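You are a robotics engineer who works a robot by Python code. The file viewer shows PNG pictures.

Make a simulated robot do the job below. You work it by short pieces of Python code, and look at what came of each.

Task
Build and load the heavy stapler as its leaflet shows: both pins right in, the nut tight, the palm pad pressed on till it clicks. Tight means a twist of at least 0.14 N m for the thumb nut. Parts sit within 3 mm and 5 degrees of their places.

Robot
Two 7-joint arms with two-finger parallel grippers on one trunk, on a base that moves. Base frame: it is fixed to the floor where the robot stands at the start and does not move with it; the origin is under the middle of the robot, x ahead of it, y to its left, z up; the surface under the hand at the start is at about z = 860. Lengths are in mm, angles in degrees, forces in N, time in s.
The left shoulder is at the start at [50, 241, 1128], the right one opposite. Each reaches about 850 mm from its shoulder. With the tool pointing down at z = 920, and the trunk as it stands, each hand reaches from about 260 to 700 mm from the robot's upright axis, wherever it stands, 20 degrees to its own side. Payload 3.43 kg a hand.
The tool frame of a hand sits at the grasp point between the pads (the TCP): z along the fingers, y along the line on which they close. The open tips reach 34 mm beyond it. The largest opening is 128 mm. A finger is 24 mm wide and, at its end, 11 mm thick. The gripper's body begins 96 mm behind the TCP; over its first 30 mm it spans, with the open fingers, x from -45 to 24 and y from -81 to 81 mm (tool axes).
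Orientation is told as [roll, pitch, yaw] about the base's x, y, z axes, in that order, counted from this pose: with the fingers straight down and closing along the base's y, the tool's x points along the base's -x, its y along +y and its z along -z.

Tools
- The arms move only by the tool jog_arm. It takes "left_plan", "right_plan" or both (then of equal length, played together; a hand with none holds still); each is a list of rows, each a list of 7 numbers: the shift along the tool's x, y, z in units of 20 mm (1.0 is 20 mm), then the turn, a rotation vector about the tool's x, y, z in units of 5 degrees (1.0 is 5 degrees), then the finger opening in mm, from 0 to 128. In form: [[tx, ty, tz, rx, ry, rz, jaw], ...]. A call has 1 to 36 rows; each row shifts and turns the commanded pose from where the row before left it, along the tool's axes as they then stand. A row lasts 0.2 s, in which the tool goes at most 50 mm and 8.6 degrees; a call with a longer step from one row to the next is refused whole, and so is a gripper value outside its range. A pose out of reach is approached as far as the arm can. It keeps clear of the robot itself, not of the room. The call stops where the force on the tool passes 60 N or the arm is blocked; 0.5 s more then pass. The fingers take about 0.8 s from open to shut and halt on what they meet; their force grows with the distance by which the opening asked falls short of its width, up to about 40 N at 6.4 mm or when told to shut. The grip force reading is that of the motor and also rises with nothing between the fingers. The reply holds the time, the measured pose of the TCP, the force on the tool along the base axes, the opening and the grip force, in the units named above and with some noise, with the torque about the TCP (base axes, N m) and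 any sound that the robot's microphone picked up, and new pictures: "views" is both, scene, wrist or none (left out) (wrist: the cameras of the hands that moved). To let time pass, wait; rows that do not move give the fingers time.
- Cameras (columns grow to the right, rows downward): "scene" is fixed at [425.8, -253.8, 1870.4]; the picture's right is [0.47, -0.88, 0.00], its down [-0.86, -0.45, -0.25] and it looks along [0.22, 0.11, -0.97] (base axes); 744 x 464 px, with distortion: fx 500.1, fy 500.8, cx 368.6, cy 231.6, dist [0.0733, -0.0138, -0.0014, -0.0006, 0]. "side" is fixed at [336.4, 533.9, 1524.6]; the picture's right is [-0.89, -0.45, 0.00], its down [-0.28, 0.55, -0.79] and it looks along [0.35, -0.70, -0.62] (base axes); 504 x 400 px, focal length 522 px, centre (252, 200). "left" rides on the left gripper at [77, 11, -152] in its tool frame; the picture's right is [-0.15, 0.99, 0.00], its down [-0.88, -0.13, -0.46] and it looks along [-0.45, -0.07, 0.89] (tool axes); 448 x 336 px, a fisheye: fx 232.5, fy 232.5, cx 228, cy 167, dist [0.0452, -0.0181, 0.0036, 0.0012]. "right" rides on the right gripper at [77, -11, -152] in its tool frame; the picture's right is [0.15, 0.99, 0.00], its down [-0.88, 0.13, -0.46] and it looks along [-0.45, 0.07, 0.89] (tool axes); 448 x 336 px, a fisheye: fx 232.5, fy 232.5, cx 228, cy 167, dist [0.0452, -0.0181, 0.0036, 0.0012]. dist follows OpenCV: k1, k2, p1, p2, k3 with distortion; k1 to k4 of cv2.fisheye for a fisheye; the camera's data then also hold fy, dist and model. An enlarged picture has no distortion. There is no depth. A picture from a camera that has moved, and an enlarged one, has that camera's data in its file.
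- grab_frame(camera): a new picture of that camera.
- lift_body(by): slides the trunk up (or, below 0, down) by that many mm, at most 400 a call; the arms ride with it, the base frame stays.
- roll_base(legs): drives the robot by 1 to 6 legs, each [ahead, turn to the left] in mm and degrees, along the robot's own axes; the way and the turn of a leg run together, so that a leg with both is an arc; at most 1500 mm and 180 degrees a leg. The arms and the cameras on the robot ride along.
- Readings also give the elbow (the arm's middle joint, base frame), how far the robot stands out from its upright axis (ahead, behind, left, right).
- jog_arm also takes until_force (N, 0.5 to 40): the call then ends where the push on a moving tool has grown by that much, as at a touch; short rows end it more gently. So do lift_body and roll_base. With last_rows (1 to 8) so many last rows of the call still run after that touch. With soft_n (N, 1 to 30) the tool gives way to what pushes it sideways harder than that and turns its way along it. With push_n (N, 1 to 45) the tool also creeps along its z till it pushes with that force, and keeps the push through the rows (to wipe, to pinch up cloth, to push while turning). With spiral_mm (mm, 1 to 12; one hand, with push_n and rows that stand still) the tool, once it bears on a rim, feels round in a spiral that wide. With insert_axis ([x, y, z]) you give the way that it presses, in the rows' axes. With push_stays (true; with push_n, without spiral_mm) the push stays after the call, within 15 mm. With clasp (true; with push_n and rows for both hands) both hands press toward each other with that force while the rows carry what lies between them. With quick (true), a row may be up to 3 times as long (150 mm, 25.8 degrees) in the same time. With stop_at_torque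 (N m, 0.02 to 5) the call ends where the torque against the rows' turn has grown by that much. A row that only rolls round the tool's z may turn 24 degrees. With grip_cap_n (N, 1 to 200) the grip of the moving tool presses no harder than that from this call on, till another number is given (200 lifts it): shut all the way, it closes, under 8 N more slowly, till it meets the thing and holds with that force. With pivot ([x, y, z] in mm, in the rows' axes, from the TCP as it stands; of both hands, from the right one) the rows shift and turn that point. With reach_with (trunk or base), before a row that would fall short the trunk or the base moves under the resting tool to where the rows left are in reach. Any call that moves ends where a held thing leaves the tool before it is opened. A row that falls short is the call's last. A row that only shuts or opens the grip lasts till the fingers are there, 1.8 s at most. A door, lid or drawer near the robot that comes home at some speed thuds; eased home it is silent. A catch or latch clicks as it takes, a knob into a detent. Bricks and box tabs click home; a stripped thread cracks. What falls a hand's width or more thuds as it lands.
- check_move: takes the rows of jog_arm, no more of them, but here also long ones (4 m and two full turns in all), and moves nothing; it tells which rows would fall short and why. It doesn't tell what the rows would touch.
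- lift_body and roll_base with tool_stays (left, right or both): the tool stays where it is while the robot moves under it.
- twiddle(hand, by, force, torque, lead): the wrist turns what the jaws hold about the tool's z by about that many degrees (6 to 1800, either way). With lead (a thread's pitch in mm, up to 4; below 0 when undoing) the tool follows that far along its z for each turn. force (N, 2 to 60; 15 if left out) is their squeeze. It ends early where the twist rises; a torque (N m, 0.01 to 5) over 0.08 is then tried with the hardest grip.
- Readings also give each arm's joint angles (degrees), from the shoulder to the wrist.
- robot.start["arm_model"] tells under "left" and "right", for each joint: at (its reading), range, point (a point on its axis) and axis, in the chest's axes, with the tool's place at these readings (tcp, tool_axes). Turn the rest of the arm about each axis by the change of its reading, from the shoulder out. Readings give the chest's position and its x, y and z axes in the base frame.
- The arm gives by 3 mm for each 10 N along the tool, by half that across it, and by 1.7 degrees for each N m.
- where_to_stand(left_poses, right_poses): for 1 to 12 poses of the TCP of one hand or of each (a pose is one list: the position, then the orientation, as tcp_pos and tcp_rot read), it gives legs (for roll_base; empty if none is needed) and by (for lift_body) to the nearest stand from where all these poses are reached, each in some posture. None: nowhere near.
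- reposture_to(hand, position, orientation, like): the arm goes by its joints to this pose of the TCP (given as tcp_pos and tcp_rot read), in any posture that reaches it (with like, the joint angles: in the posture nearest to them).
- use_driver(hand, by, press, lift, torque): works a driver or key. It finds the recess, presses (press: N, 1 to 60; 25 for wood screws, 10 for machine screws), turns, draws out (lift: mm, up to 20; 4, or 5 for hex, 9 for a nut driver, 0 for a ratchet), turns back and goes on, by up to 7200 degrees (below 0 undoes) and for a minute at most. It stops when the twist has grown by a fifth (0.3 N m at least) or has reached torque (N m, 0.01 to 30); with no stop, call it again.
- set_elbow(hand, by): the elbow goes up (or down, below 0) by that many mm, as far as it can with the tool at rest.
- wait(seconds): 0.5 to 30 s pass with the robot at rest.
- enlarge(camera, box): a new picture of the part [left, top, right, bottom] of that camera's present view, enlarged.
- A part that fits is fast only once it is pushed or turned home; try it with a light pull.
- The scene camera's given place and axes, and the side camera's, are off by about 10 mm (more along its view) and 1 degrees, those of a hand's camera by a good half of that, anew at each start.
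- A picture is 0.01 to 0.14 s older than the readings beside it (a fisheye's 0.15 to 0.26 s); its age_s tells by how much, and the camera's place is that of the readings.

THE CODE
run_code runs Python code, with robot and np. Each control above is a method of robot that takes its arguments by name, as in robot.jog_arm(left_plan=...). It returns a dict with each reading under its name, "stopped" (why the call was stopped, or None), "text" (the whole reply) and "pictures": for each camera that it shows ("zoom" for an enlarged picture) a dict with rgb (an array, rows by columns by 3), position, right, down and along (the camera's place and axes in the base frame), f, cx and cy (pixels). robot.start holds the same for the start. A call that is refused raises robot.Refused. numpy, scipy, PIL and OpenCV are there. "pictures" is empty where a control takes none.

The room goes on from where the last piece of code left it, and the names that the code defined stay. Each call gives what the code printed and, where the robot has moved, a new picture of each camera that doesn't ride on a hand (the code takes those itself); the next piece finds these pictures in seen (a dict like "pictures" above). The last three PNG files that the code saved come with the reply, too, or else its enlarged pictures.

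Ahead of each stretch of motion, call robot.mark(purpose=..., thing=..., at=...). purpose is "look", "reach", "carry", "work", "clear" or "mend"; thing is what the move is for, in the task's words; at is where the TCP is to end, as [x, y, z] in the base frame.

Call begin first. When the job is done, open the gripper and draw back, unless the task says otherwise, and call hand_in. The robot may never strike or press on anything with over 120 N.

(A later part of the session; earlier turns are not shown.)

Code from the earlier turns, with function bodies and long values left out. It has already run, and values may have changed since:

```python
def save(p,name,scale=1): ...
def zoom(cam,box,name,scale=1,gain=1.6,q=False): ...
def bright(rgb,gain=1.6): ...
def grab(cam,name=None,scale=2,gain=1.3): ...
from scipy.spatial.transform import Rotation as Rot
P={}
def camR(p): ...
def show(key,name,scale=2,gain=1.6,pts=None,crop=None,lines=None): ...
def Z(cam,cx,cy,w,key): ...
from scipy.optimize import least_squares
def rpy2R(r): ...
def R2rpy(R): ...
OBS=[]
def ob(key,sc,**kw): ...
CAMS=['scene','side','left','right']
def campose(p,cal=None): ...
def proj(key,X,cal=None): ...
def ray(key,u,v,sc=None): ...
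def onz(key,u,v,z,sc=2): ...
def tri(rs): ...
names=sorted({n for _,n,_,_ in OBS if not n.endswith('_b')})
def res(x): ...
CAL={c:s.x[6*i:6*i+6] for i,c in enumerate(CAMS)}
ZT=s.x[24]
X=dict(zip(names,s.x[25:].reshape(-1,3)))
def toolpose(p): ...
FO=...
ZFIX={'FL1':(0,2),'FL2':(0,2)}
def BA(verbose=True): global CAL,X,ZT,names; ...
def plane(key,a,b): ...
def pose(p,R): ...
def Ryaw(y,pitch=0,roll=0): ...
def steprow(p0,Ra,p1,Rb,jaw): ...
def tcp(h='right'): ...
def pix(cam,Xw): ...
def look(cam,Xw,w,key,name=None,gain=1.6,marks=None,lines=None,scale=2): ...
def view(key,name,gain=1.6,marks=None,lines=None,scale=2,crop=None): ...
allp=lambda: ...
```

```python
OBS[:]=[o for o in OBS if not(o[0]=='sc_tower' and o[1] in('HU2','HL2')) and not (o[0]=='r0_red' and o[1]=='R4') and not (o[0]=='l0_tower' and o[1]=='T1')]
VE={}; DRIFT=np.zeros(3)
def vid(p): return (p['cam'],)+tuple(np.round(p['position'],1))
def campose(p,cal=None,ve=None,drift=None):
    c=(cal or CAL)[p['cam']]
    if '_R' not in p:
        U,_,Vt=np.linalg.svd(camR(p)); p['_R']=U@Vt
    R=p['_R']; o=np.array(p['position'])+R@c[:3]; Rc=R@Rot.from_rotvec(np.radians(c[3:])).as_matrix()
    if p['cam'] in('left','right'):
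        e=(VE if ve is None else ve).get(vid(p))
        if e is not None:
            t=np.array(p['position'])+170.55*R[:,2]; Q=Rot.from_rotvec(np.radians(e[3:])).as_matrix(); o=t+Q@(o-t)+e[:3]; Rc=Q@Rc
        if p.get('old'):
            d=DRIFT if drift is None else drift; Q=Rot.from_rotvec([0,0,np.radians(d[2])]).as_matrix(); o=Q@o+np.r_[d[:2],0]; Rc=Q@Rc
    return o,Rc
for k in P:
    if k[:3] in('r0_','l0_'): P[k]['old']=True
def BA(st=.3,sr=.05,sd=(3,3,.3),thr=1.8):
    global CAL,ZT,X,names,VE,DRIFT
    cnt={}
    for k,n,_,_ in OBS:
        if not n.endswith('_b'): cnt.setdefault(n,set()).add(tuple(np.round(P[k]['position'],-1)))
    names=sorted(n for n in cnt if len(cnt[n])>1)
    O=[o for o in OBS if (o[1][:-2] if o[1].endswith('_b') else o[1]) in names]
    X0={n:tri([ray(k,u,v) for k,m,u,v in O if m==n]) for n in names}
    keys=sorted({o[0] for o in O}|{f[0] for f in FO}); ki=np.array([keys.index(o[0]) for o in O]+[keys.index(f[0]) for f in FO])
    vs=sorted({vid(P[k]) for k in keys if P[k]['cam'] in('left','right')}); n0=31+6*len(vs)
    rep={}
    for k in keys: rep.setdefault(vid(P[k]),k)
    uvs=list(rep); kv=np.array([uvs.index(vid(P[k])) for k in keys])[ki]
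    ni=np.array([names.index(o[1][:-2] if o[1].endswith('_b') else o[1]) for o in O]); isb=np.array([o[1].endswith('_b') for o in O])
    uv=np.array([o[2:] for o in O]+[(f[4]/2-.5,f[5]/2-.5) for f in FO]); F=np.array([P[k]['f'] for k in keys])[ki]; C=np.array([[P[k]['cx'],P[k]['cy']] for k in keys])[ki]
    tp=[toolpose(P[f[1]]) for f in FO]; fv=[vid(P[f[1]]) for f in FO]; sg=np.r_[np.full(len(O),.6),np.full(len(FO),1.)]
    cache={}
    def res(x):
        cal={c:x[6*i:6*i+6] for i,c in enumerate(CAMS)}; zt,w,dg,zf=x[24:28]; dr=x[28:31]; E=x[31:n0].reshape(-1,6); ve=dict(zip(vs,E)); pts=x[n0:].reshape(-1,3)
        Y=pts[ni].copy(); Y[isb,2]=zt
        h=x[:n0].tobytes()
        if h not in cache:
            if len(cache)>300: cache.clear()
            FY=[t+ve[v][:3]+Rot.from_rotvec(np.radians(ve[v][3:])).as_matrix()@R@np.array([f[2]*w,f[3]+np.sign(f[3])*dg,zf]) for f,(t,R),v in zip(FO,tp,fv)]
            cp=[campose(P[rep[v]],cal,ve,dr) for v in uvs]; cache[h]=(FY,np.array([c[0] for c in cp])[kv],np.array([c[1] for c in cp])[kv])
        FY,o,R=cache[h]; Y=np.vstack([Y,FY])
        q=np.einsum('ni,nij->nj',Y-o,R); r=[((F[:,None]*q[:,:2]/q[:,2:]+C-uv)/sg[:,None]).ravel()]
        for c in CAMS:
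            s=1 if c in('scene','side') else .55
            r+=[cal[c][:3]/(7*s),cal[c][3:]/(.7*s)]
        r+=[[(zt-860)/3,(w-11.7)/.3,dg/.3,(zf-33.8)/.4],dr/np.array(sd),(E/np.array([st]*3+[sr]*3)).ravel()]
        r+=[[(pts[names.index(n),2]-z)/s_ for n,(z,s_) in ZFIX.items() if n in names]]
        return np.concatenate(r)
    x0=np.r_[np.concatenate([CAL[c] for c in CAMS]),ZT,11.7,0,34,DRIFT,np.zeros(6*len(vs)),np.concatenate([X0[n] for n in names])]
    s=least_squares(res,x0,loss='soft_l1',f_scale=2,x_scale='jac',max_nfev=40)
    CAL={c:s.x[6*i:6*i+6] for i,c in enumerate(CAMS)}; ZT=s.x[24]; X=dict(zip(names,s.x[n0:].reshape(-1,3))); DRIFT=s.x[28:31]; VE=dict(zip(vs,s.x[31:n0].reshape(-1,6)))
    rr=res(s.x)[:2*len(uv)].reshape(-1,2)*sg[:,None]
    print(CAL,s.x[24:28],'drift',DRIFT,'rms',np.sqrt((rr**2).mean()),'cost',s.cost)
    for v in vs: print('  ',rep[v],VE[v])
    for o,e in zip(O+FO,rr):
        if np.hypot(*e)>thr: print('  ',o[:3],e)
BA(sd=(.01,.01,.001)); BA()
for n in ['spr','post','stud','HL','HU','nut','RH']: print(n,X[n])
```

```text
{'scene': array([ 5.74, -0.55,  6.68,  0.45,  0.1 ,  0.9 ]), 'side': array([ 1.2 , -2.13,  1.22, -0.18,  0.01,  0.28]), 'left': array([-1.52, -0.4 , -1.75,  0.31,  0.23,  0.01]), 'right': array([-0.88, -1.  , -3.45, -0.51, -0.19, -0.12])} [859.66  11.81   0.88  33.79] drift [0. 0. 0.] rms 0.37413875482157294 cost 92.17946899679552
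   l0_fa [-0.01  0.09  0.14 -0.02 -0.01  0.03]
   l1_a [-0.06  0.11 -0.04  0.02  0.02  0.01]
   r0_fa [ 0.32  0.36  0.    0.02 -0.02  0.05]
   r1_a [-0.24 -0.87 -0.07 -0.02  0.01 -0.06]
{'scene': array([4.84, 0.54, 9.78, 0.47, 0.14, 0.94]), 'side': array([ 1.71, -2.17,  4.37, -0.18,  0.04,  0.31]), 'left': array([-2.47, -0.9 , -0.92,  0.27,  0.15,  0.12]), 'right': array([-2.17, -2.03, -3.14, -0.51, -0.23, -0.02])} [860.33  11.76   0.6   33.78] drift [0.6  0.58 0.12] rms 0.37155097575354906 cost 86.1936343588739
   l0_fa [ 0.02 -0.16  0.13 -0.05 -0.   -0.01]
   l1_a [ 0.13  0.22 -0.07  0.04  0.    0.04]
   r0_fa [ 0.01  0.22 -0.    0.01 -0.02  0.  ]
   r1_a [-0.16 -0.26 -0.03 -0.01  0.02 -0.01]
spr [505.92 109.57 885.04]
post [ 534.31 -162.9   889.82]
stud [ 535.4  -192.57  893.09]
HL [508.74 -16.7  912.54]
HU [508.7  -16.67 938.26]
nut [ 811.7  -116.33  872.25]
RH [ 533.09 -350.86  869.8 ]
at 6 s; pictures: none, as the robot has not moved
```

```python
YAW={'right':0.,'left':0.}; JAW={'right':128.,'left':128.}; LOG=[]
def cur(h='right'):
    t,R=tcp(h); e=R2rpy(R); e[2]+=360*np.round((YAW[h]-e[2])/360); return np.r_[t,e]
def dense(q0,wps,rad):
    Q=[np.array(q0,float)]+[np.array(w,float) for w in wps]; out=[Q[0]]
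    def lin(a,b): return [a+(b-a)*s for s in np.linspace(0,1,30)[1:]]
    for i in range(1,len(Q)-1):
        a,b,c=Q[i-1:i+2]; r_=rad[i-1] if np.ndim(rad) else rad
        la,lc=np.linalg.norm((b-a)[:3])+1e-6,np.linalg.norm((c-b)[:3])+1e-6
        A=b+(a-b)*min(r_/la,.5); C=b+(c-b)*min(r_/lc,.5); out+=lin(out[-1],A)
        out+=[(1-s)**2*A+2*s*(1-s)*b+s*s*C for s in np.linspace(0,1,20)[1:]]
    return np.array(out+lin(out[-1],Q[-1]))
def plan(h,wps,jaw=None,v=40,w=7.8,rad=35,n=None,jaw_at=(0,.6),q0=None):
    q0=cur(h) if q0 is None else q0; D=dense(q0,wps,rad); Rs=Rot.from_euler('xyz',D[:,3:],degrees=True)
    dm=np.maximum(np.linalg.norm(np.diff(D[:,:3],axis=0),axis=1)/v,np.degrees((Rs[:-1].inv()*Rs[1:]).magnitude())/w)+1e-9; m=np.r_[0,np.cumsum(dm)]
    N=n or 1
    prof=lambda N:np.minimum(1,np.minimum(np.arange(N)+1,N-np.arange(N))/2.6)
    while not n and prof(N).sum()<m[-1]: N+=1
    s=np.cumsum(prof(N)); s=s/s[-1]*m[-1]; Q=np.vstack([q0,np.array([np.interp(s,m,D[:,j]) for j in range(6)]).T])
    j0=JAW[h]; j1=j0 if jaw is None else jaw
    return [steprow(Q[i,:3],rpy2R(Q[i,3:]),Q[i+1,:3],rpy2R(Q[i+1,3:]),j1 if i>=jaw_at[0]*N else j0) for i in range(N)],Q
def rep(r,h='right'):
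    q=cur(h); LOG.append((h,q,r[h+'_tcp_pos'],r[h+'_tcp_rot']))
    print(h,'t',r['clock'],'pose',q,'read',r[h+'_tcp_pos'],'F',r[h+'_wrist_force'],'T',r[h+'_torque'],'open',r[h+'_opening'],'grip',r[h+'_finger_force'],'elbow',r[h+'_elbow'],'j',r[h+'_joint angles'],'stopped:',r['stopped'])
    for l in r['text'].split('\n'):
        if not l.startswith(('clock','left_','right_','trunk travel','robot x','stands out','chest')): print('   >',l)
    return q
def go(wps,jaw=None,h='right',v=40,w=7.8,rad=35,jaw_at=(0,.6),check=True,tail=0,**kw):
    if np.ndim(wps)==1: wps=[wps]
    rows,Q=plan(h,wps,jaw,v,w,rad,jaw_at=jaw_at); rows+=[[0]*6+[rows[-1][6]]]*tail
    if check:
        c=robot.check_move(**{h+'_plan':rows[:36]})
        if 'every row' not in c['text']: raise RuntimeError(c['text'])
    for i in range(0,len(rows),36):
        r=robot.jog_arm(**{h+'_plan':rows[i:i+36]},**kw)
        if r['stopped']: break
    JAW[h]=rows[-1][6]; YAW[h]=Q[-1,5]; rep(r,h); return r
def grip(j,h='right',n=1,**kw):
    r=robot.jog_arm(**{h+'_plan':[[0]*6+[j]]*n},**kw); JAW[h]=j; rep(r,h); return r
sp=X['spr']
rr_,_=plan('right',[[560,85,1020,0,0,0],[sp[0],sp[1],940,0,0,0]],45,n=11,rad=60)
rl_,_=plan('left',[[490,420,1130,0,0,15],[490,490,1020,0,0,25]],None,n=11,rad=90)
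print(np.abs(np.array(rl_))[:,:3].max()*20, robot.check_move(right_plan=rr_,left_plan=rl_)['text'])
robot.mark(purpose='reach',thing='spring',at=[float(sp[0]),float(sp[1]),906])
r=robot.jog_arm(right_plan=rr_,left_plan=rl_); JAW['right']=45; YAW['left']=25
rep(r); rep(r,'left')
look('right',[530,110,885],130,'r2_a','a.png',marks=allp())
look('side',[506,110,900],84,'sd2_a','b.png',marks=allp())
look('right',[520,-15,920],100,'r2_b','c.png',marks=allp())
```

```text
35.71381070145178 every row is in reach
right t 8.5 pose [503.72 110.56 939.99   0.24   0.03  -0.05] read [504.5, 110.0, 938.6] F [-0.3, 0.1, 0.6] T [0.01, 0.0, 0.0] open 44.5 grip 0.0 elbow [501.3, -192.8, 1179.9] j [100.2, 23.7, -90.7, 118.5, -80.3, 88.3, -86.2] stopped: None
   > left joints allow a turn about the tool's z of: [70.0, -270.0]
   > right joints allow a turn about the tool's z of: [310.0, -80.0]
left t 8.5 pose [ 488.58  490.28 1016.51   -0.16    0.16   24.98] read [489.3, 488.7, 1017.4] F [0.3, -0.1, -0.6] T [0.01, -0.04, 0.04] open 127.8 grip 0.0 elbow [296.1, 698.6, 1163.5] j [119.6, 80.0, -94.3, 127.8, -70.1, 106.0, -103.6] stopped: None
   > left joints allow a turn about the tool's z of: [70.0, -270.0]
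   > right joints allow a turn about the tool's z of: [310.0, -80.0]
at 8 s; pictures: scene, side, a.png, b.png, c.png
```

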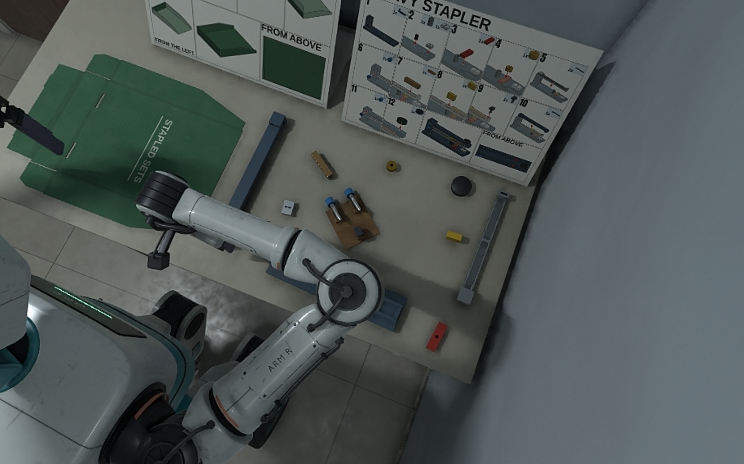

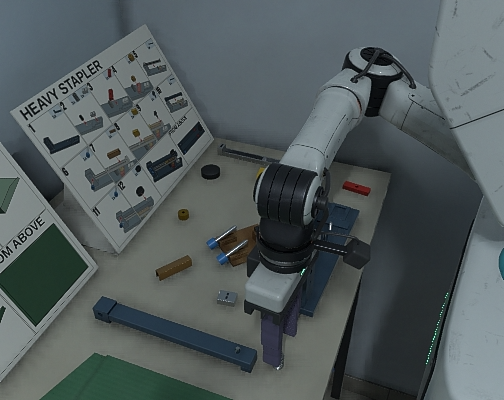

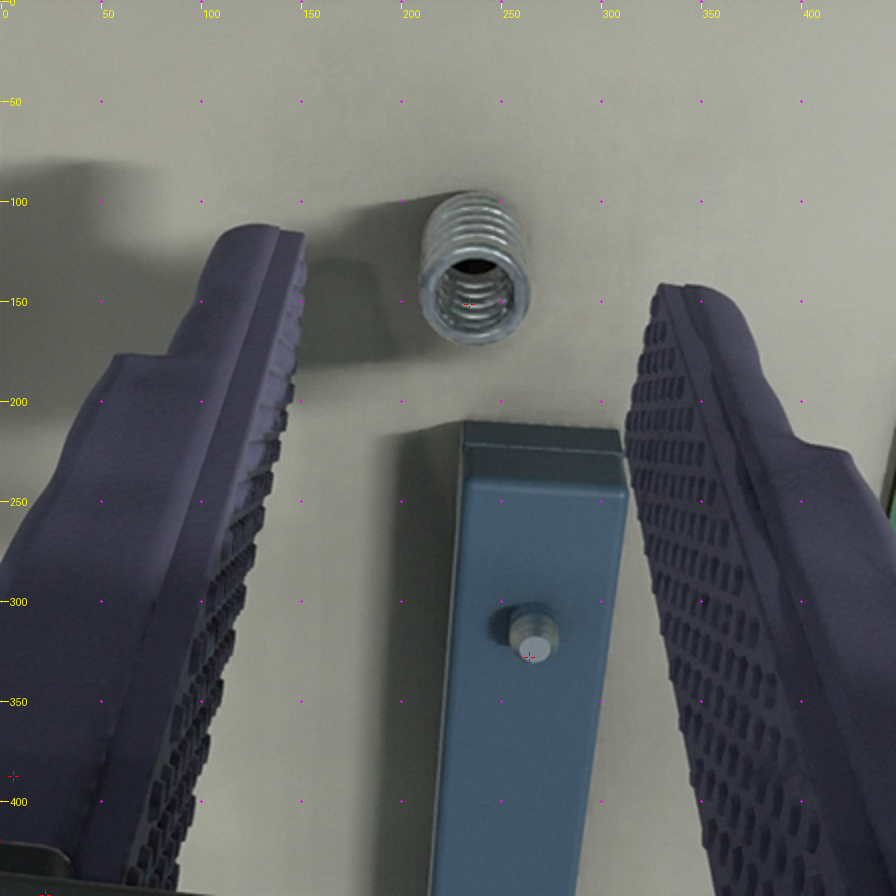

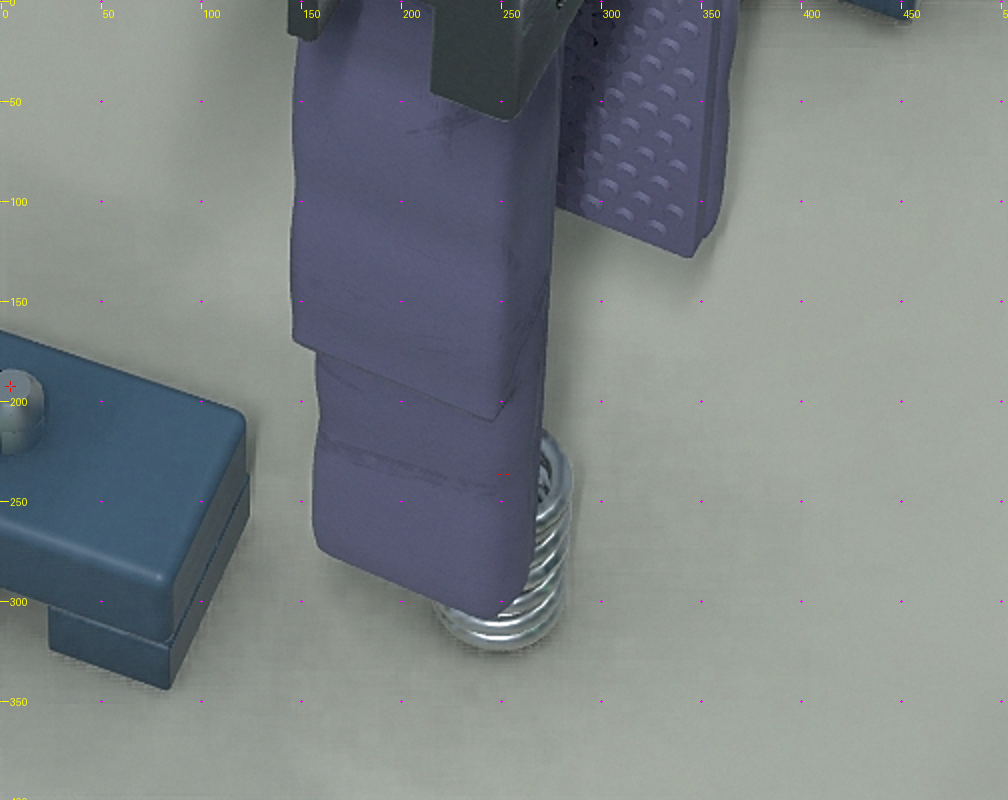

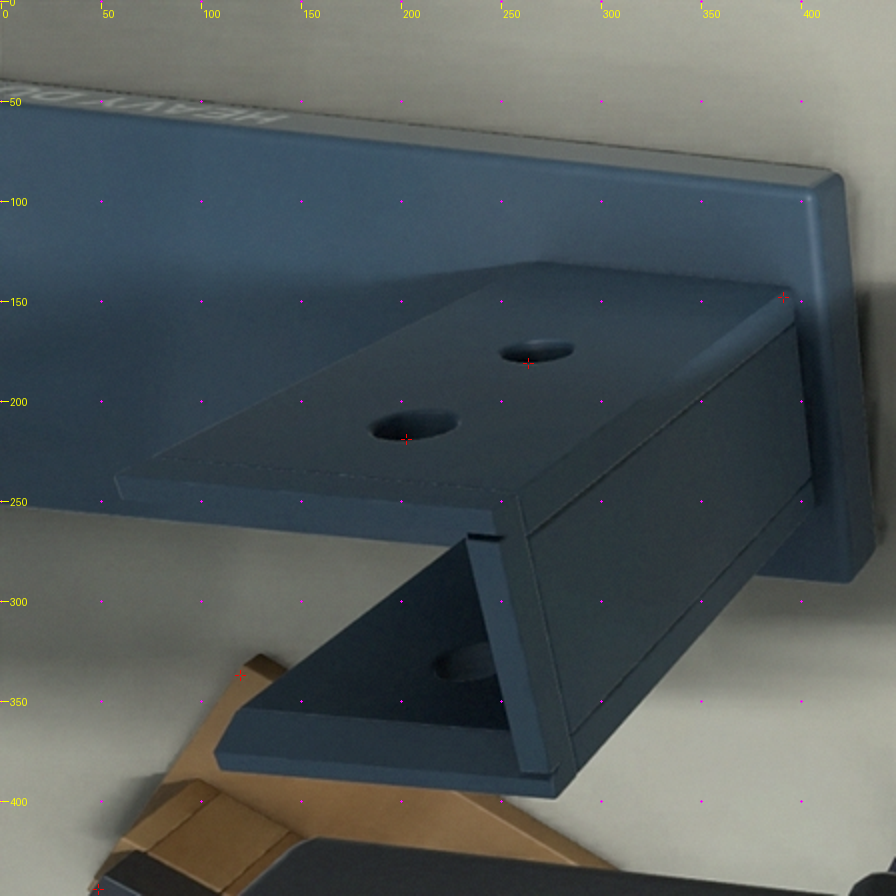

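```python
ob('r2_a',2,spr=(475,296),lstud=(535,649)); ob('r2_b',2,HL=(537,351),HU=(414,424),TB=(791,287),T2=(247,665))
FO+=[('r2_a','r2_a',1,-22.25,304,233),('r2_a','r2_a',1,22.25,660,283),('sd2_a','r2_a',1,-22.25,692,258)]
BA(st=.6,sr=.1,sd=(.5,.5,.05))
def truepose(key):
    t,R=toolpose(P[key]); e=VE[vid(P[key])]; return t+e[:3],Rot.from_rotvec(np.radians(e[3:])).as_matrix()@R
for k in ('r1_a','r2_a'):
    t,R=truepose(k); print(k,t,R2rpy(R))
t,R=truepose('r1_a')
for w in rr_: t=t+R@np.array(w[:3])*20; R=R@Rot.from_rotvec(np.radians(np.array(w[3:6])*5)).as_matrix()
print('dead reck',t,R2rpy(R))
for n in ['spr','post','stud','HL','HU','nut','RH']: print(n,X[n])
```

```text
{'scene': array([ 5.6 , -1.09,  7.56,  0.41,  0.07,  0.9 ]), 'side': array([ 1.44, -1.94,  1.91, -0.18,  0.02,  0.26]), 'left': array([-1.52, -0.18, -1.88,  0.36,  0.21,  0.05]), 'right': array([-0.95, -0.73, -3.64, -0.44, -0.19, -0.13])} [860.09  11.81   0.96  33.8 ] drift [-0.03  0.02  0.01] rms 0.38067022122349614 cost 92.66859479891752
   l0_fa [-0.07  0.42  0.37 -0.04 -0.02  0.06]
   l1_a [-0.04  0.24 -0.09  0.04  0.03  0.03]
   r0_fa [ 0.16  0.72 -0.08  0.06 -0.05  0.05]
   r2_a [ 0.38 -0.75  0.23 -0.14 -0.    0.02]
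   r1_a [-0.49 -0.64 -0.33  0.04  0.02 -0.06]
   ('r2_a', 'r2_a', 1) [2.01 0.39]
r1_a [ 671.19   26.78 1062.97] [ 0.04 -0.06 -0.94]
r2_a [504.1  109.81 940.23] [ 0.1   0.03 -0.03]
dead reck [505.49 109.19 939.78] [ 0.04  0.02 -0.06]
spr [505.64 110.75 885.09]
post [ 534.36 -162.4   889.69]
stud [ 535.49 -192.15  892.96]
HL [508.63 -15.79 912.45]
HU [508.59 -15.81 938.3 ]
nut [ 812.3  -115.42  871.99]
RH [ 533.3  -350.83  869.6 ]
at 8 s; pictures: none, as the robot has not moved
```

```python
t,R=truepose('r2_a')
EST={'right':np.r_[t,R2rpy(R)],'left':np.array([489.3,489.6,1017.5,0,0,25])}; SIG={'right':np.array([.3]*3+[.06]*3),'left':np.array([.5]*3+[.1]*3)}
def setve(h):
    p=robot.grab_frame(camera=h)['pictures'][h]; p['cam']=h; t,R=toolpose(p)
    VE[vid(p)]=np.r_[EST[h][:3]-t,np.degrees(Rot.from_matrix(rpy2R(EST[h][3:])@R.T).as_rotvec())]
def rep(r,h='right',pred=None,ps=None):
    q=cur(h); rd=np.r_[r[h+'_tcp_pos'],r[h+'_tcp_rot']]; rd[5]+=360*np.round((q[5]-rd[5])/360)
    m=(q+rd)/2; ms=np.array([.42]*3+[.07]*3)
    if pred is None: EST[h]=m; SIG[h]=ms
    else:
        pv=SIG[h]**2+np.array([ps]*3+[ps/5]*3)**2; K=pv/(pv+ms**2); EST[h]=pred+K*(m-pred); SIG[h]=np.sqrt(pv*(1-K))
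    YAW[h]=EST[h][5]; setve(h); LOG.append((h,q,rd,pred))
    print(h,'t',r['clock'],'EST',EST[h],'cam',q[:3],'read',rd[:3],'dev',None if pred is None else m-pred,'\n   F',r[h+'_wrist_force'],'T',r[h+'_torque'],'open',r[h+'_opening'],'grip',r[h+'_finger_force'],'elbow',r[h+'_elbow'],'j',r[h+'_joint angles'],'stopped:',r['stopped'])
    for l in r['text'].split('\n'):
        if not l.startswith(('clock','left_','right_','trunk travel','robot x','stands out','chest','left joints','right joints')): print('   >',l)
def go(wps,jaw=None,h='right',v=40,w=7.8,rad=35,jaw_at=(0,.6),check=True,tail=0,**kw):
    if np.ndim(wps)==1: wps=[wps]
    rows,Q=plan(h,wps,jaw,v,w,rad,jaw_at=jaw_at,q0=EST[h]); rows+=[[0]*6+[rows[-1][6]]]*tail
    if check:
        ix=np.unique(np.r_[np.arange(0,len(Q),1 if len(Q)<=37 else 2),len(Q)-1]); cr=[steprow(Q[a,:3],rpy2R(Q[a,3:]),Q[b,:3],rpy2R(Q[b,3:]),rows[b-1][6]) for a,b in zip(ix[:-1],ix[1:])]
        c=robot.check_move(**{h+'_plan':cr})
        if 'every row' not in c['text']: raise RuntimeError(c['text'])
    for i in range(0,len(rows),36):
        r=robot.jog_arm(**{h+'_plan':rows[i:i+36]},**kw)
        if r['stopped']: break
    JAW[h]=rows[-1][6]; YAW[h]=Q[-1,5]
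    L=np.linalg.norm(np.diff(Q,axis=0),axis=1).sum(); free=not r['stopped'] and not any(k in kw for k in('push_n','soft_n')) and np.linalg.norm(r[h+'_wrist_force'])<3.5
    rep(r,h,Q[-1] if free else None,min(1.2,.2+L/150)); return r
def rel(dx=0,dy=0,dz=0,dyaw=0,h='right',**kw): return go(EST[h]+np.array([dx,dy,dz,0,0,dyaw]),h=h,**kw)
def grip(j,h='right',n=1,**kw):
    r=robot.jog_arm(**{h+'_plan':[[0]*6+[j]]*n},**kw); JAW[h]=j; rep(r,h,EST[h],.3); return r
def mark(p,t,at): robot.mark(purpose=p,thing=t,at=[float(a) for a in at[:3]])
sp=X['spr']
go([sp[0],sp[1],906,0,0,0],30,v=15)
grip(0,grip_cap_n=15)
look('right',[sp[0],sp[1],878],80,'r3_a','a.png',marks=[sp,[sp[0],sp[1],860]])
```

```text
right t 9.6 EST [506.31 110.51 905.54   0.04  -0.05  -0.1 ] cam [506.97 110.29 904.98] read [506.5 110.4 905.5] dev [ 1.09 -0.41 -0.76  0.06 -0.07 -0.14] 
   F [0.1, -0.4, -0.1] T [0.01, 0.03, -0.01] open 29.7 grip 0.0 elbow [507.4, -191.7, 1166.7] j [97.6, 23.2, -94.9, 118.6, -84.8, 84.9, -86.1] stopped: None
right t 11.6 EST [506.52 110.47 905.52   0.1   -0.07  -0.12] cam [506.91 110.39 905.21] read [506.5 110.5 905.8] dev [ 0.4  -0.06 -0.03  0.09 -0.03 -0.04] 
   F [-0.4, -1.3, -0.7] T [0.0, -0.02, 0.02] open 0.1 grip 0.0 elbow [507.4, -191.7, 1166.7] j [97.6, 23.3, -94.8, 118.6, -84.8, 84.9, -86.1] stopped: None
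at 12 s; pictures: scene, side, a.png
```

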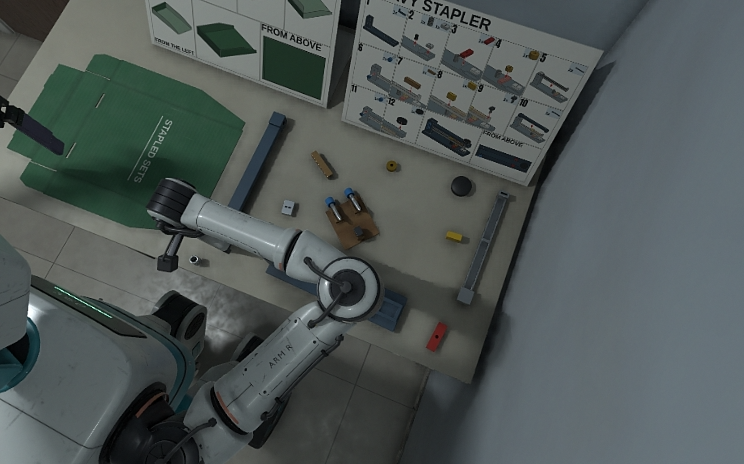

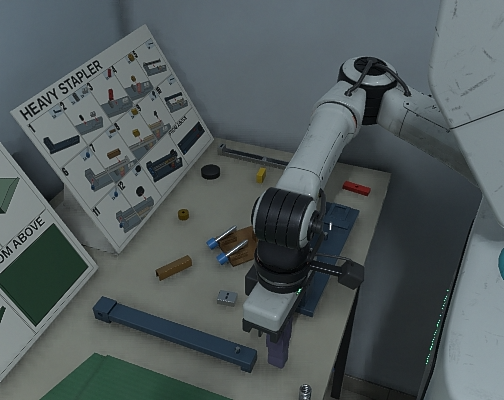

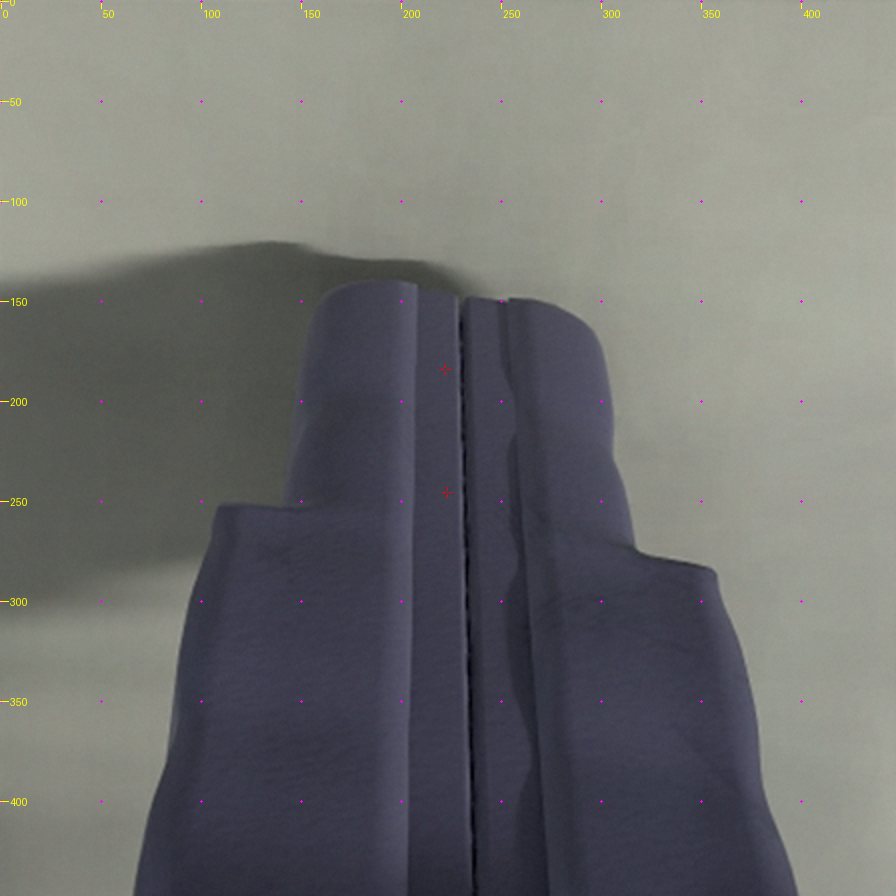

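```python
Z('scene',196,261,124,'sc_spr2'); show('sc_spr2','a.png')
Z('side',305,366,84,'sd_spr2'); show('sd_spr2','b.png')
look('right',[450,150,875],100,'r3_b','c.png')
```

```text
at 12 s; pictures: a.png, b.png, c.png
```

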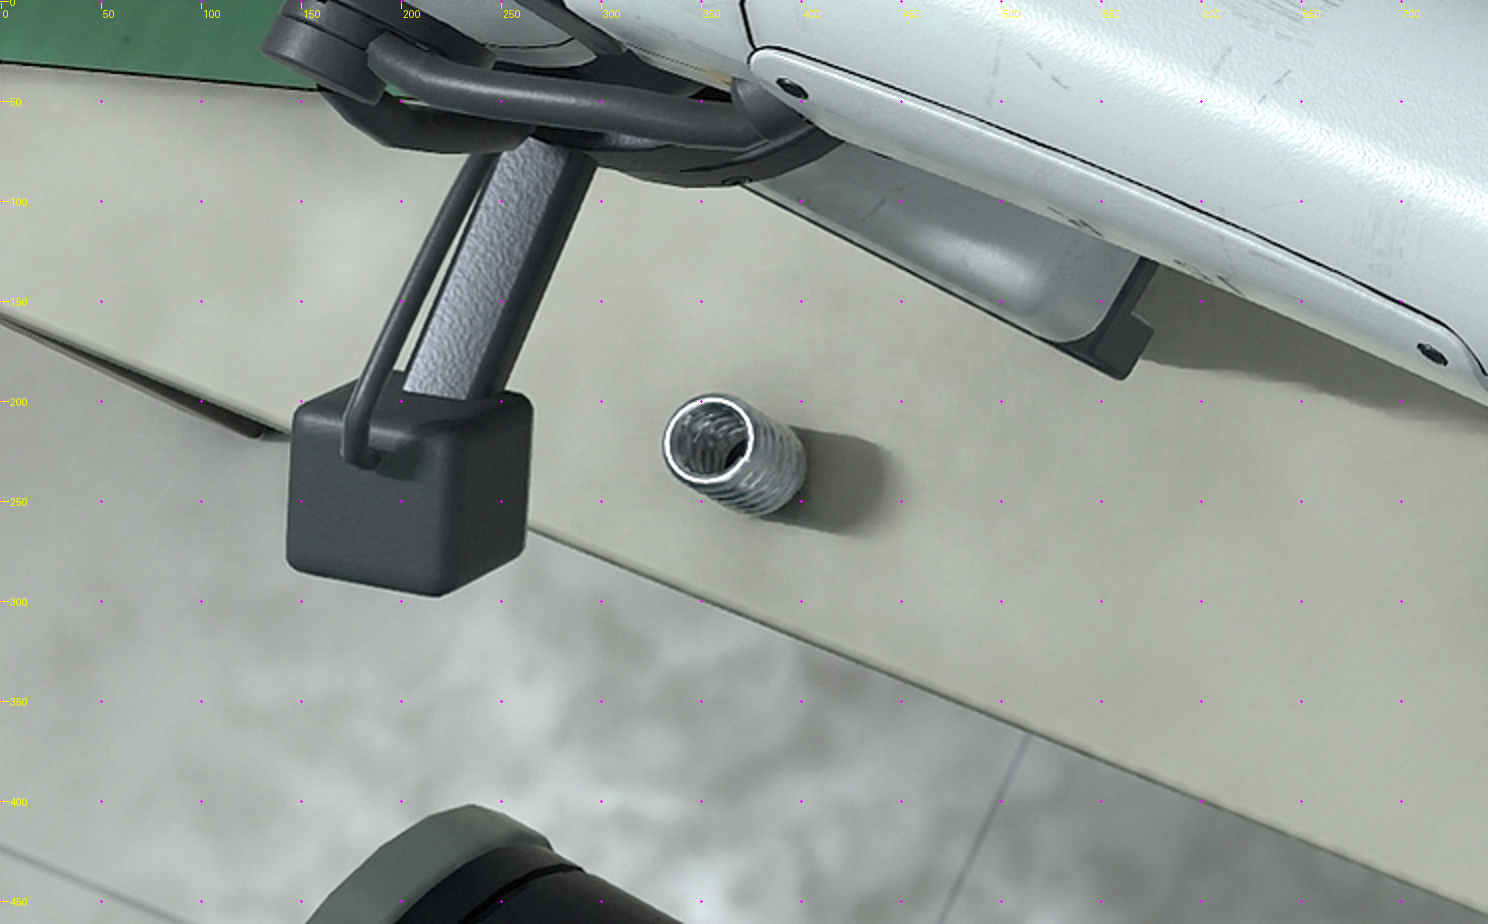

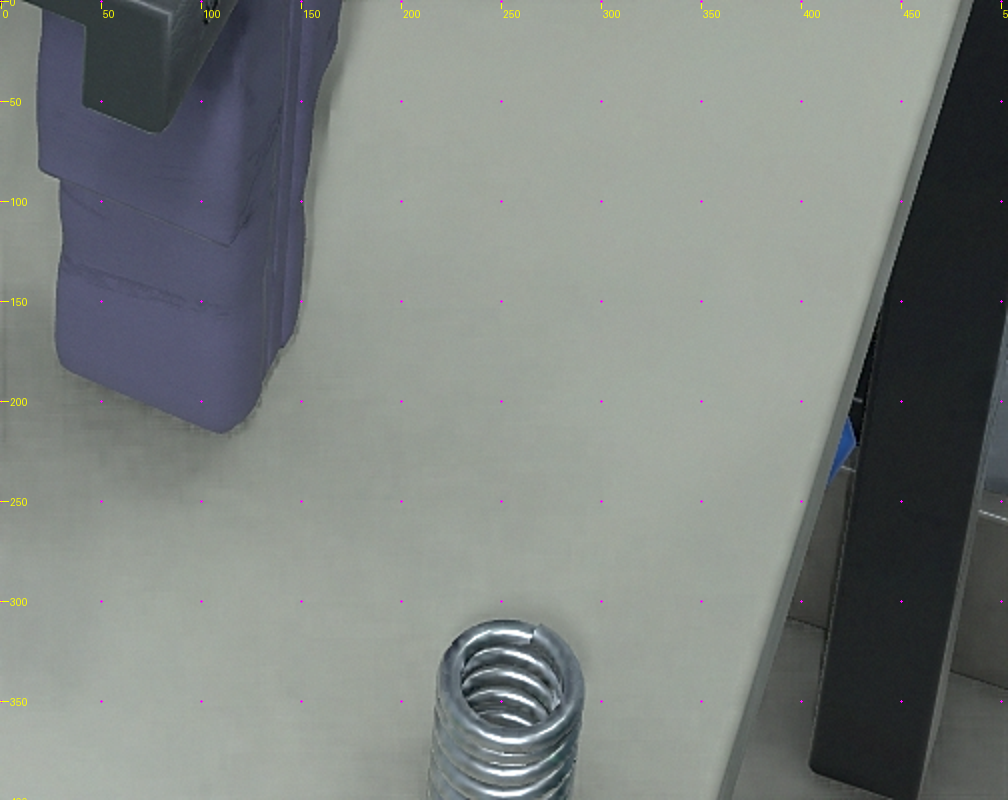

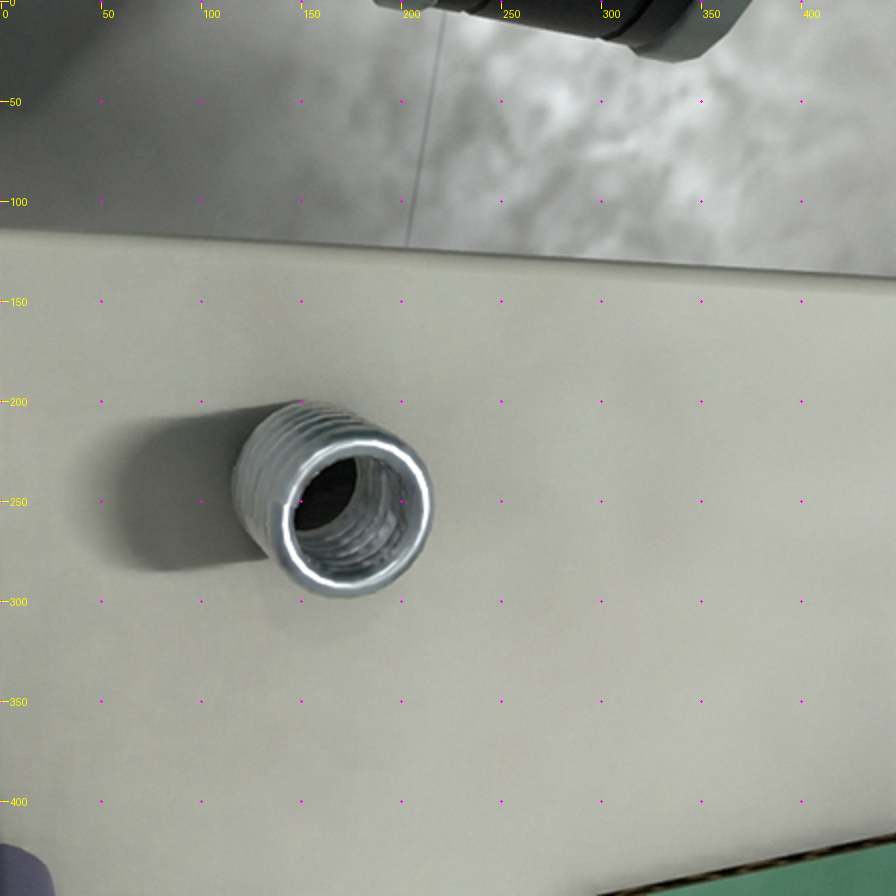

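```python
ob('sc_spr2',2,spr2=(708,440)); ob('sd_spr2',2,spr2=(511,683)); ob('r3_b',2,spr2=(353,515))
FO+=[('r3_a','r3_a',1,-.05,457,295),('r3_a','r3_a',1,.05,466,296)]
sp=tri([ray('sc_spr2',708,440,2),ray('sd_spr2',511,683,2),ray('r3_b',353,515,2)]); print(sp,onz('r3_b',353,515,885.1),onz('sc_spr2',708,440,885.1))
mark('mend','spring',[sp[0],sp[1],904])
go([[503,113,932,0,0,-8],[sp[0],sp[1],932,0,0,-75]],40,v=25,rad=15)
look('right',sp,110,'r4_a','a.png',marks=[sp,[sp[0],sp[1],860]])
look('right',X['lstud'],100,'r4_b','b.png',marks=allp())
```

```text
[450.61 143.69 884.42] [450.47 143.06 885.1 ] [450.6  143.82 885.1 ]
right t 14.3 EST [452.32 144.03 931.88  -0.04   0.04 -74.94] cam [452.73 144.18 932.42] read [452.5 144.  931.3] dev [ 2.    0.4  -0.14 -0.04  0.04  0.07] 
   F [-0.2, -0.5, 0.4] T [-0.01, 0.01, 0.03] open 39.8 grip 0.0 elbow [510.9, -146.8, 1206.2] j [104.9, 15.5, -94.3, 122.9, -77.9, 82.0, 0.1] stopped: None
at 14 s; pictures: scene, side, a.png, b.png
```

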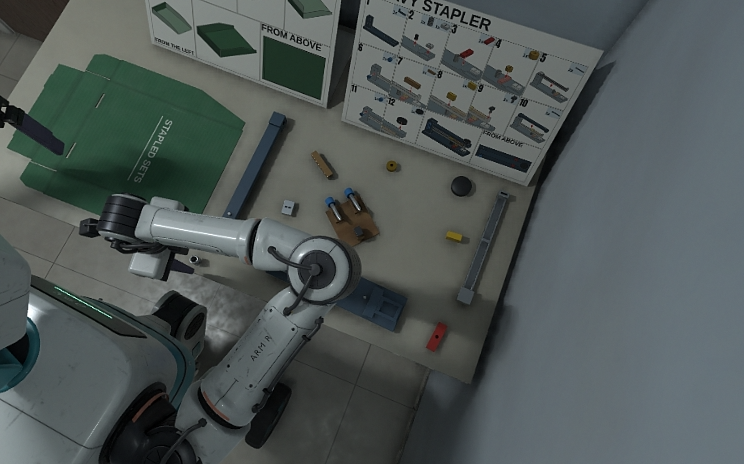

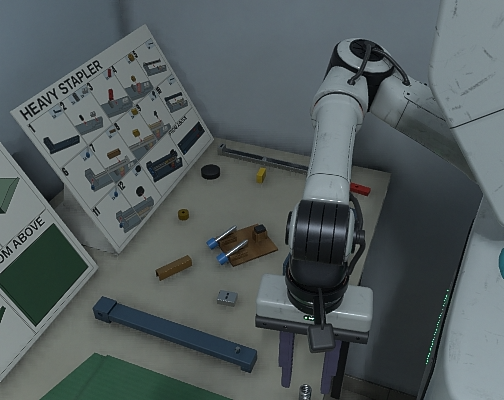

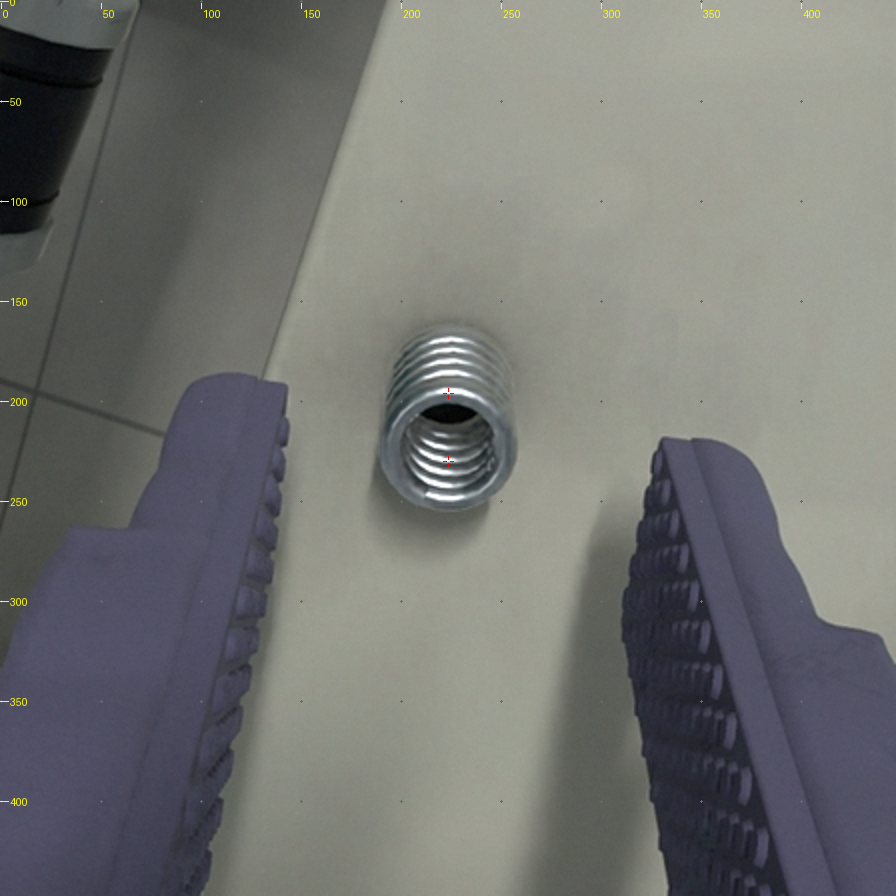

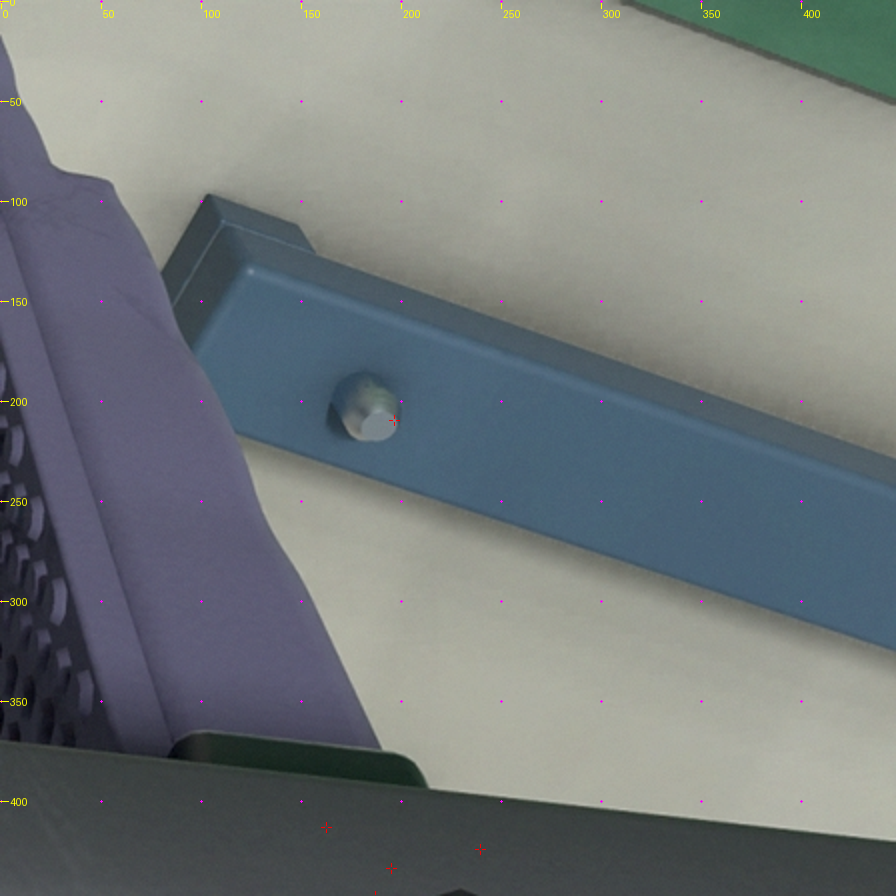

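```python
ob('r4_a',2,spr2=(448,449)); ob('r4_b',2,lstud=(376,424))
FO+=[('r4_a','r4_a',1,-19.9,288,384),('r4_a','r4_a',1,19.9,662,436)]
import inspect
def prior_for(key,rd):
    t,R=toolpose(P[key]); return np.r_[np.array(rd[:3])-t,np.degrees(Rot.from_matrix(rpy2R(rd[3:])@R.T).as_rotvec())]/2
VP={vid(P['r0_fa']):prior_for('r0_fa',[502,-126,1063.8,0,0,-.1]),vid(P['l0_fa']):prior_for('l0_fa',[300.3,50.2,1181.7,-.1,.1,0]),
 vid(P['r1_a']):prior_for('r1_a',[670.4,27.5,1063.1,.1,-.1,-1]),vid(P['l1_a']):prior_for('l1_a',[474.3,205.9,1180.9,-.1,-.1,-.8]),vid(P['r2_a']):prior_for('r2_a',np.r_[LOG[0][2],LOG[0][3]])}
def BA(st=.45,sr=.08,sd=(.5,.5,.05),thr=1.8):
    global CAL,ZT,X,names,DRIFT,FG
    cnt={}
    for k,n,_,_ in OBS:
        if not n.endswith('_b'): cnt.setdefault(n,set()).add(tuple(np.round(P[k]['position'],-1)))
    names=sorted(n for n in cnt if len(cnt[n])>1)
    O=[o for o in OBS if (o[1][:-2] if o[1].endswith('_b') else o[1]) in names]
    X0={n:tri([ray(k,u,v) for k,m,u,v in O if m==n]) for n in names}
    keys=sorted({o[0] for o in O}|{f[0] for f in FO}); ki=np.array([keys.index(o[0]) for o in O]+[keys.index(f[0]) for f in FO])
    vs=sorted({vid(P[k]) for k in keys if P[k]['cam'] in('left','right')}); n0=31+6*len(vs)
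    rp={}
    for k in keys: rp.setdefault(vid(P[k]),k)
    for v in vs:
        if v not in VP:
            t,_=toolpose(P[rp[v]]); L=[l for l in LOG[2:] if l[0]==v[0] and np.linalg.norm(l[1][:3]-t)<.05]
            VP[v]=prior_for(rp[v],L[-1][2]) if L else np.zeros(6)
    E0=np.array([VP[v] for v in vs])
    uvs=list(rp); kv=np.array([uvs.index(vid(P[k])) for k in keys])[ki]
    ni=np.array([names.index(o[1][:-2] if o[1].endswith('_b') else o[1]) for o in O]); isb=np.array([o[1].endswith('_b') for o in O])
    uv=np.array([o[2:] for o in O]+[(f[4]/2-.5,f[5]/2-.5) for f in FO]); F=np.array([P[k]['f'] for k in keys])[ki]; C=np.array([[P[k]['cx'],P[k]['cy']] for k in keys])[ki]
    tp=[toolpose(P[f[1]]) for f in FO]; fv=[vid(P[f[1]]) for f in FO]; sg=np.r_[np.full(len(O),.6),np.full(len(FO),1.)]
    cache={}
    def res(x):
        cal={c:x[6*i:6*i+6] for i,c in enumerate(CAMS)}; zt,w,dg,zf=x[24:28]; dr=x[28:31]; E=x[31:n0].reshape(-1,6); ve=dict(zip(vs,E)); pts=x[n0:].reshape(-1,3)
        Y=pts[ni].copy(); Y[isb,2]=zt
        h=x[:n0].tobytes()
        if h not in cache:
            if len(cache)>400: cache.clear()
            FY=[t+ve[v][:3]+Rot.from_rotvec(np.radians(ve[v][3:])).as_matrix()@R@np.array([f[2]*w,f[3]+np.sign(f[3])*dg,zf]) for f,(t,R),v in zip(FO,tp,fv)]
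            cp=[campose(P[rp[v]],cal,ve,dr) for v in uvs]; cache[h]=(FY,np.array([c[0] for c in cp])[kv],np.array([c[1] for c in cp])[kv])
        FY,o,R=cache[h]; Y=np.vstack([Y,FY])
        q=np.einsum('ni,nij->nj',Y-o,R); r=[((F[:,None]*q[:,:2]/q[:,2:]+C-uv)/sg[:,None]).ravel()]
        for c in CAMS:
            s=1 if c in('scene','side') else .55
            r+=[cal[c][:3]/(np.array([6,6,10])*s),cal[c][3:]/(.7*s)]
        r+=[[(zt-860)/3,(w-11.7)/.3,(dg-.7)/.6,(zf-33.8)/.4],dr/np.array(sd),((E-E0)/np.array([st]*3+[sr]*3)).ravel()]
        r+=[[(pts[names.index(n),2]-z)/s_ for n,(z,s_) in ZFIX.items() if n in names]]
        return np.concatenate(r)
    x0=np.r_[np.concatenate([CAL[c] for c in CAMS]),ZT,11.7,.8,34,DRIFT,E0.ravel(),np.concatenate([X0[n] for n in names])]
    s=least_squares(res,x0,loss='soft_l1',f_scale=2,x_scale='jac',max_nfev=40)
    CAL={c:s.x[6*i:6*i+6] for i,c in enumerate(CAMS)}; ZT=s.x[24]; X.update(zip(names,s.x[n0:].reshape(-1,3))); DRIFT=s.x[28:31]; VE.update(zip(vs,s.x[31:n0].reshape(-1,6))); FG=s.x[25:28]
    rr=res(s.x)[:2*len(uv)].reshape(-1,2)*sg[:,None]
    print(CAL,s.x[24:28],'drift',DRIFT,'rms',np.sqrt((rr**2).mean()),'cost',s.cost)
    for v in vs: print('  ',rp[v],VE[v]-VP[v])
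    for o,e in zip(O+FO,rr):
        if np.hypot(*e)>thr: print('  ',o[:3],e)
def sync(key,h='right'):
    t,R=truepose(key); e=R2rpy(R); e[2]+=360*np.round((EST[h][5]-e[2])/360); EST[h]=np.r_[t,e]; SIG[h]=np.array([.2]*3+[.05]*3); print('EST',EST[h])
BA(); sync('r4_a')
for n in ['spr','spr2','post','stud','HL','HU','nut','RH']: print(n,X[n])
```

```text
{'scene': array([ 5.37, -0.97,  8.23,  0.4 ,  0.09,  0.94]), 'side': array([ 0.97, -1.13,  2.55, -0.16,  0.05,  0.3 ]), 'left': array([-1.17, -0.35, -1.41,  0.33,  0.14,  0.03]), 'right': array([-0.72, -0.84, -3.35, -0.48, -0.21, -0.2 ])} [859.48  11.79   0.78  33.76] drift [-0.01  0.02 -0.  ] rms 0.4595478665306515 cost 130.3179632333831
   l0_fa [ 0.1   0.54  0.11 -0.01 -0.04  0.09]
   l1_a [-0.37  0.08 -0.05  0.02  0.06 -0.02]
   r4_a [ 0.39 -0.19  0.73 -0.01  0.01  0.72]
   r0_fa [-0.1   0.5  -0.46  0.08 -0.03  0.03]
   r2_a [ 0.11 -0.76  0.19 -0.08  0.02 -0.03]
   r3_a [-0.    0.55  0.12  0.01  0.   -0.01]
   r1_a [-0.14 -0.94 -0.55  0.   -0.01 -0.08]
   ('r4_b', 'lstud', 187.5) [ 1.9  -1.09]
   ('r2_a', 'r2_a', 1) [1.97 0.2 ]
   ('r3_a', 'r3_a', 1) [-2.53 -0.52]
   ('r3_a', 'r3_a', 1) [3.5  0.48]
EST [453.   143.9  932.59  -0.05   0.03 -74.2 ]
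spr [505.87 110.66 884.37]
spr2 [450.93 144.08 883.82]
post [ 534.38 -162.44  889.05]
stud [ 535.48 -192.19  892.33]
HL [508.79 -15.84 911.71]
HU [508.74 -15.85 937.53]
nut [ 812.32 -115.72  871.41]
RH [ 533.19 -350.9   868.98]
at 14 s; pictures: none, as the robot has not moved
```

```python
Z('side',275,366,84,'sd_chk'); view('sd_chk','a.png',marks=allp())
Z('scene',215,240,124,'sc_chk'); view('sc_chk','b.png',marks=allp())
Z('right',290,160,250,'r4_c'); view('r4_c','c.png',marks=allp(),scale=3)
print({k:P['r4_b'][k] for k in('f','cx','cy','position')},{k:P['r4_a'][k] for k in('f','cx','cy','position')})
```

```text
{'f': 845.0, 'cx': -148.5, 'cy': 97.9, 'position': array([ 421.7,  215.5, 1084.2])} {'f': 899.2, 'cx': 223.3, 'cy': 325.3, 'position': array([ 421.7,  215.5, 1084.2])}
at 14 s; pictures: a.png, b.png, c.png
```

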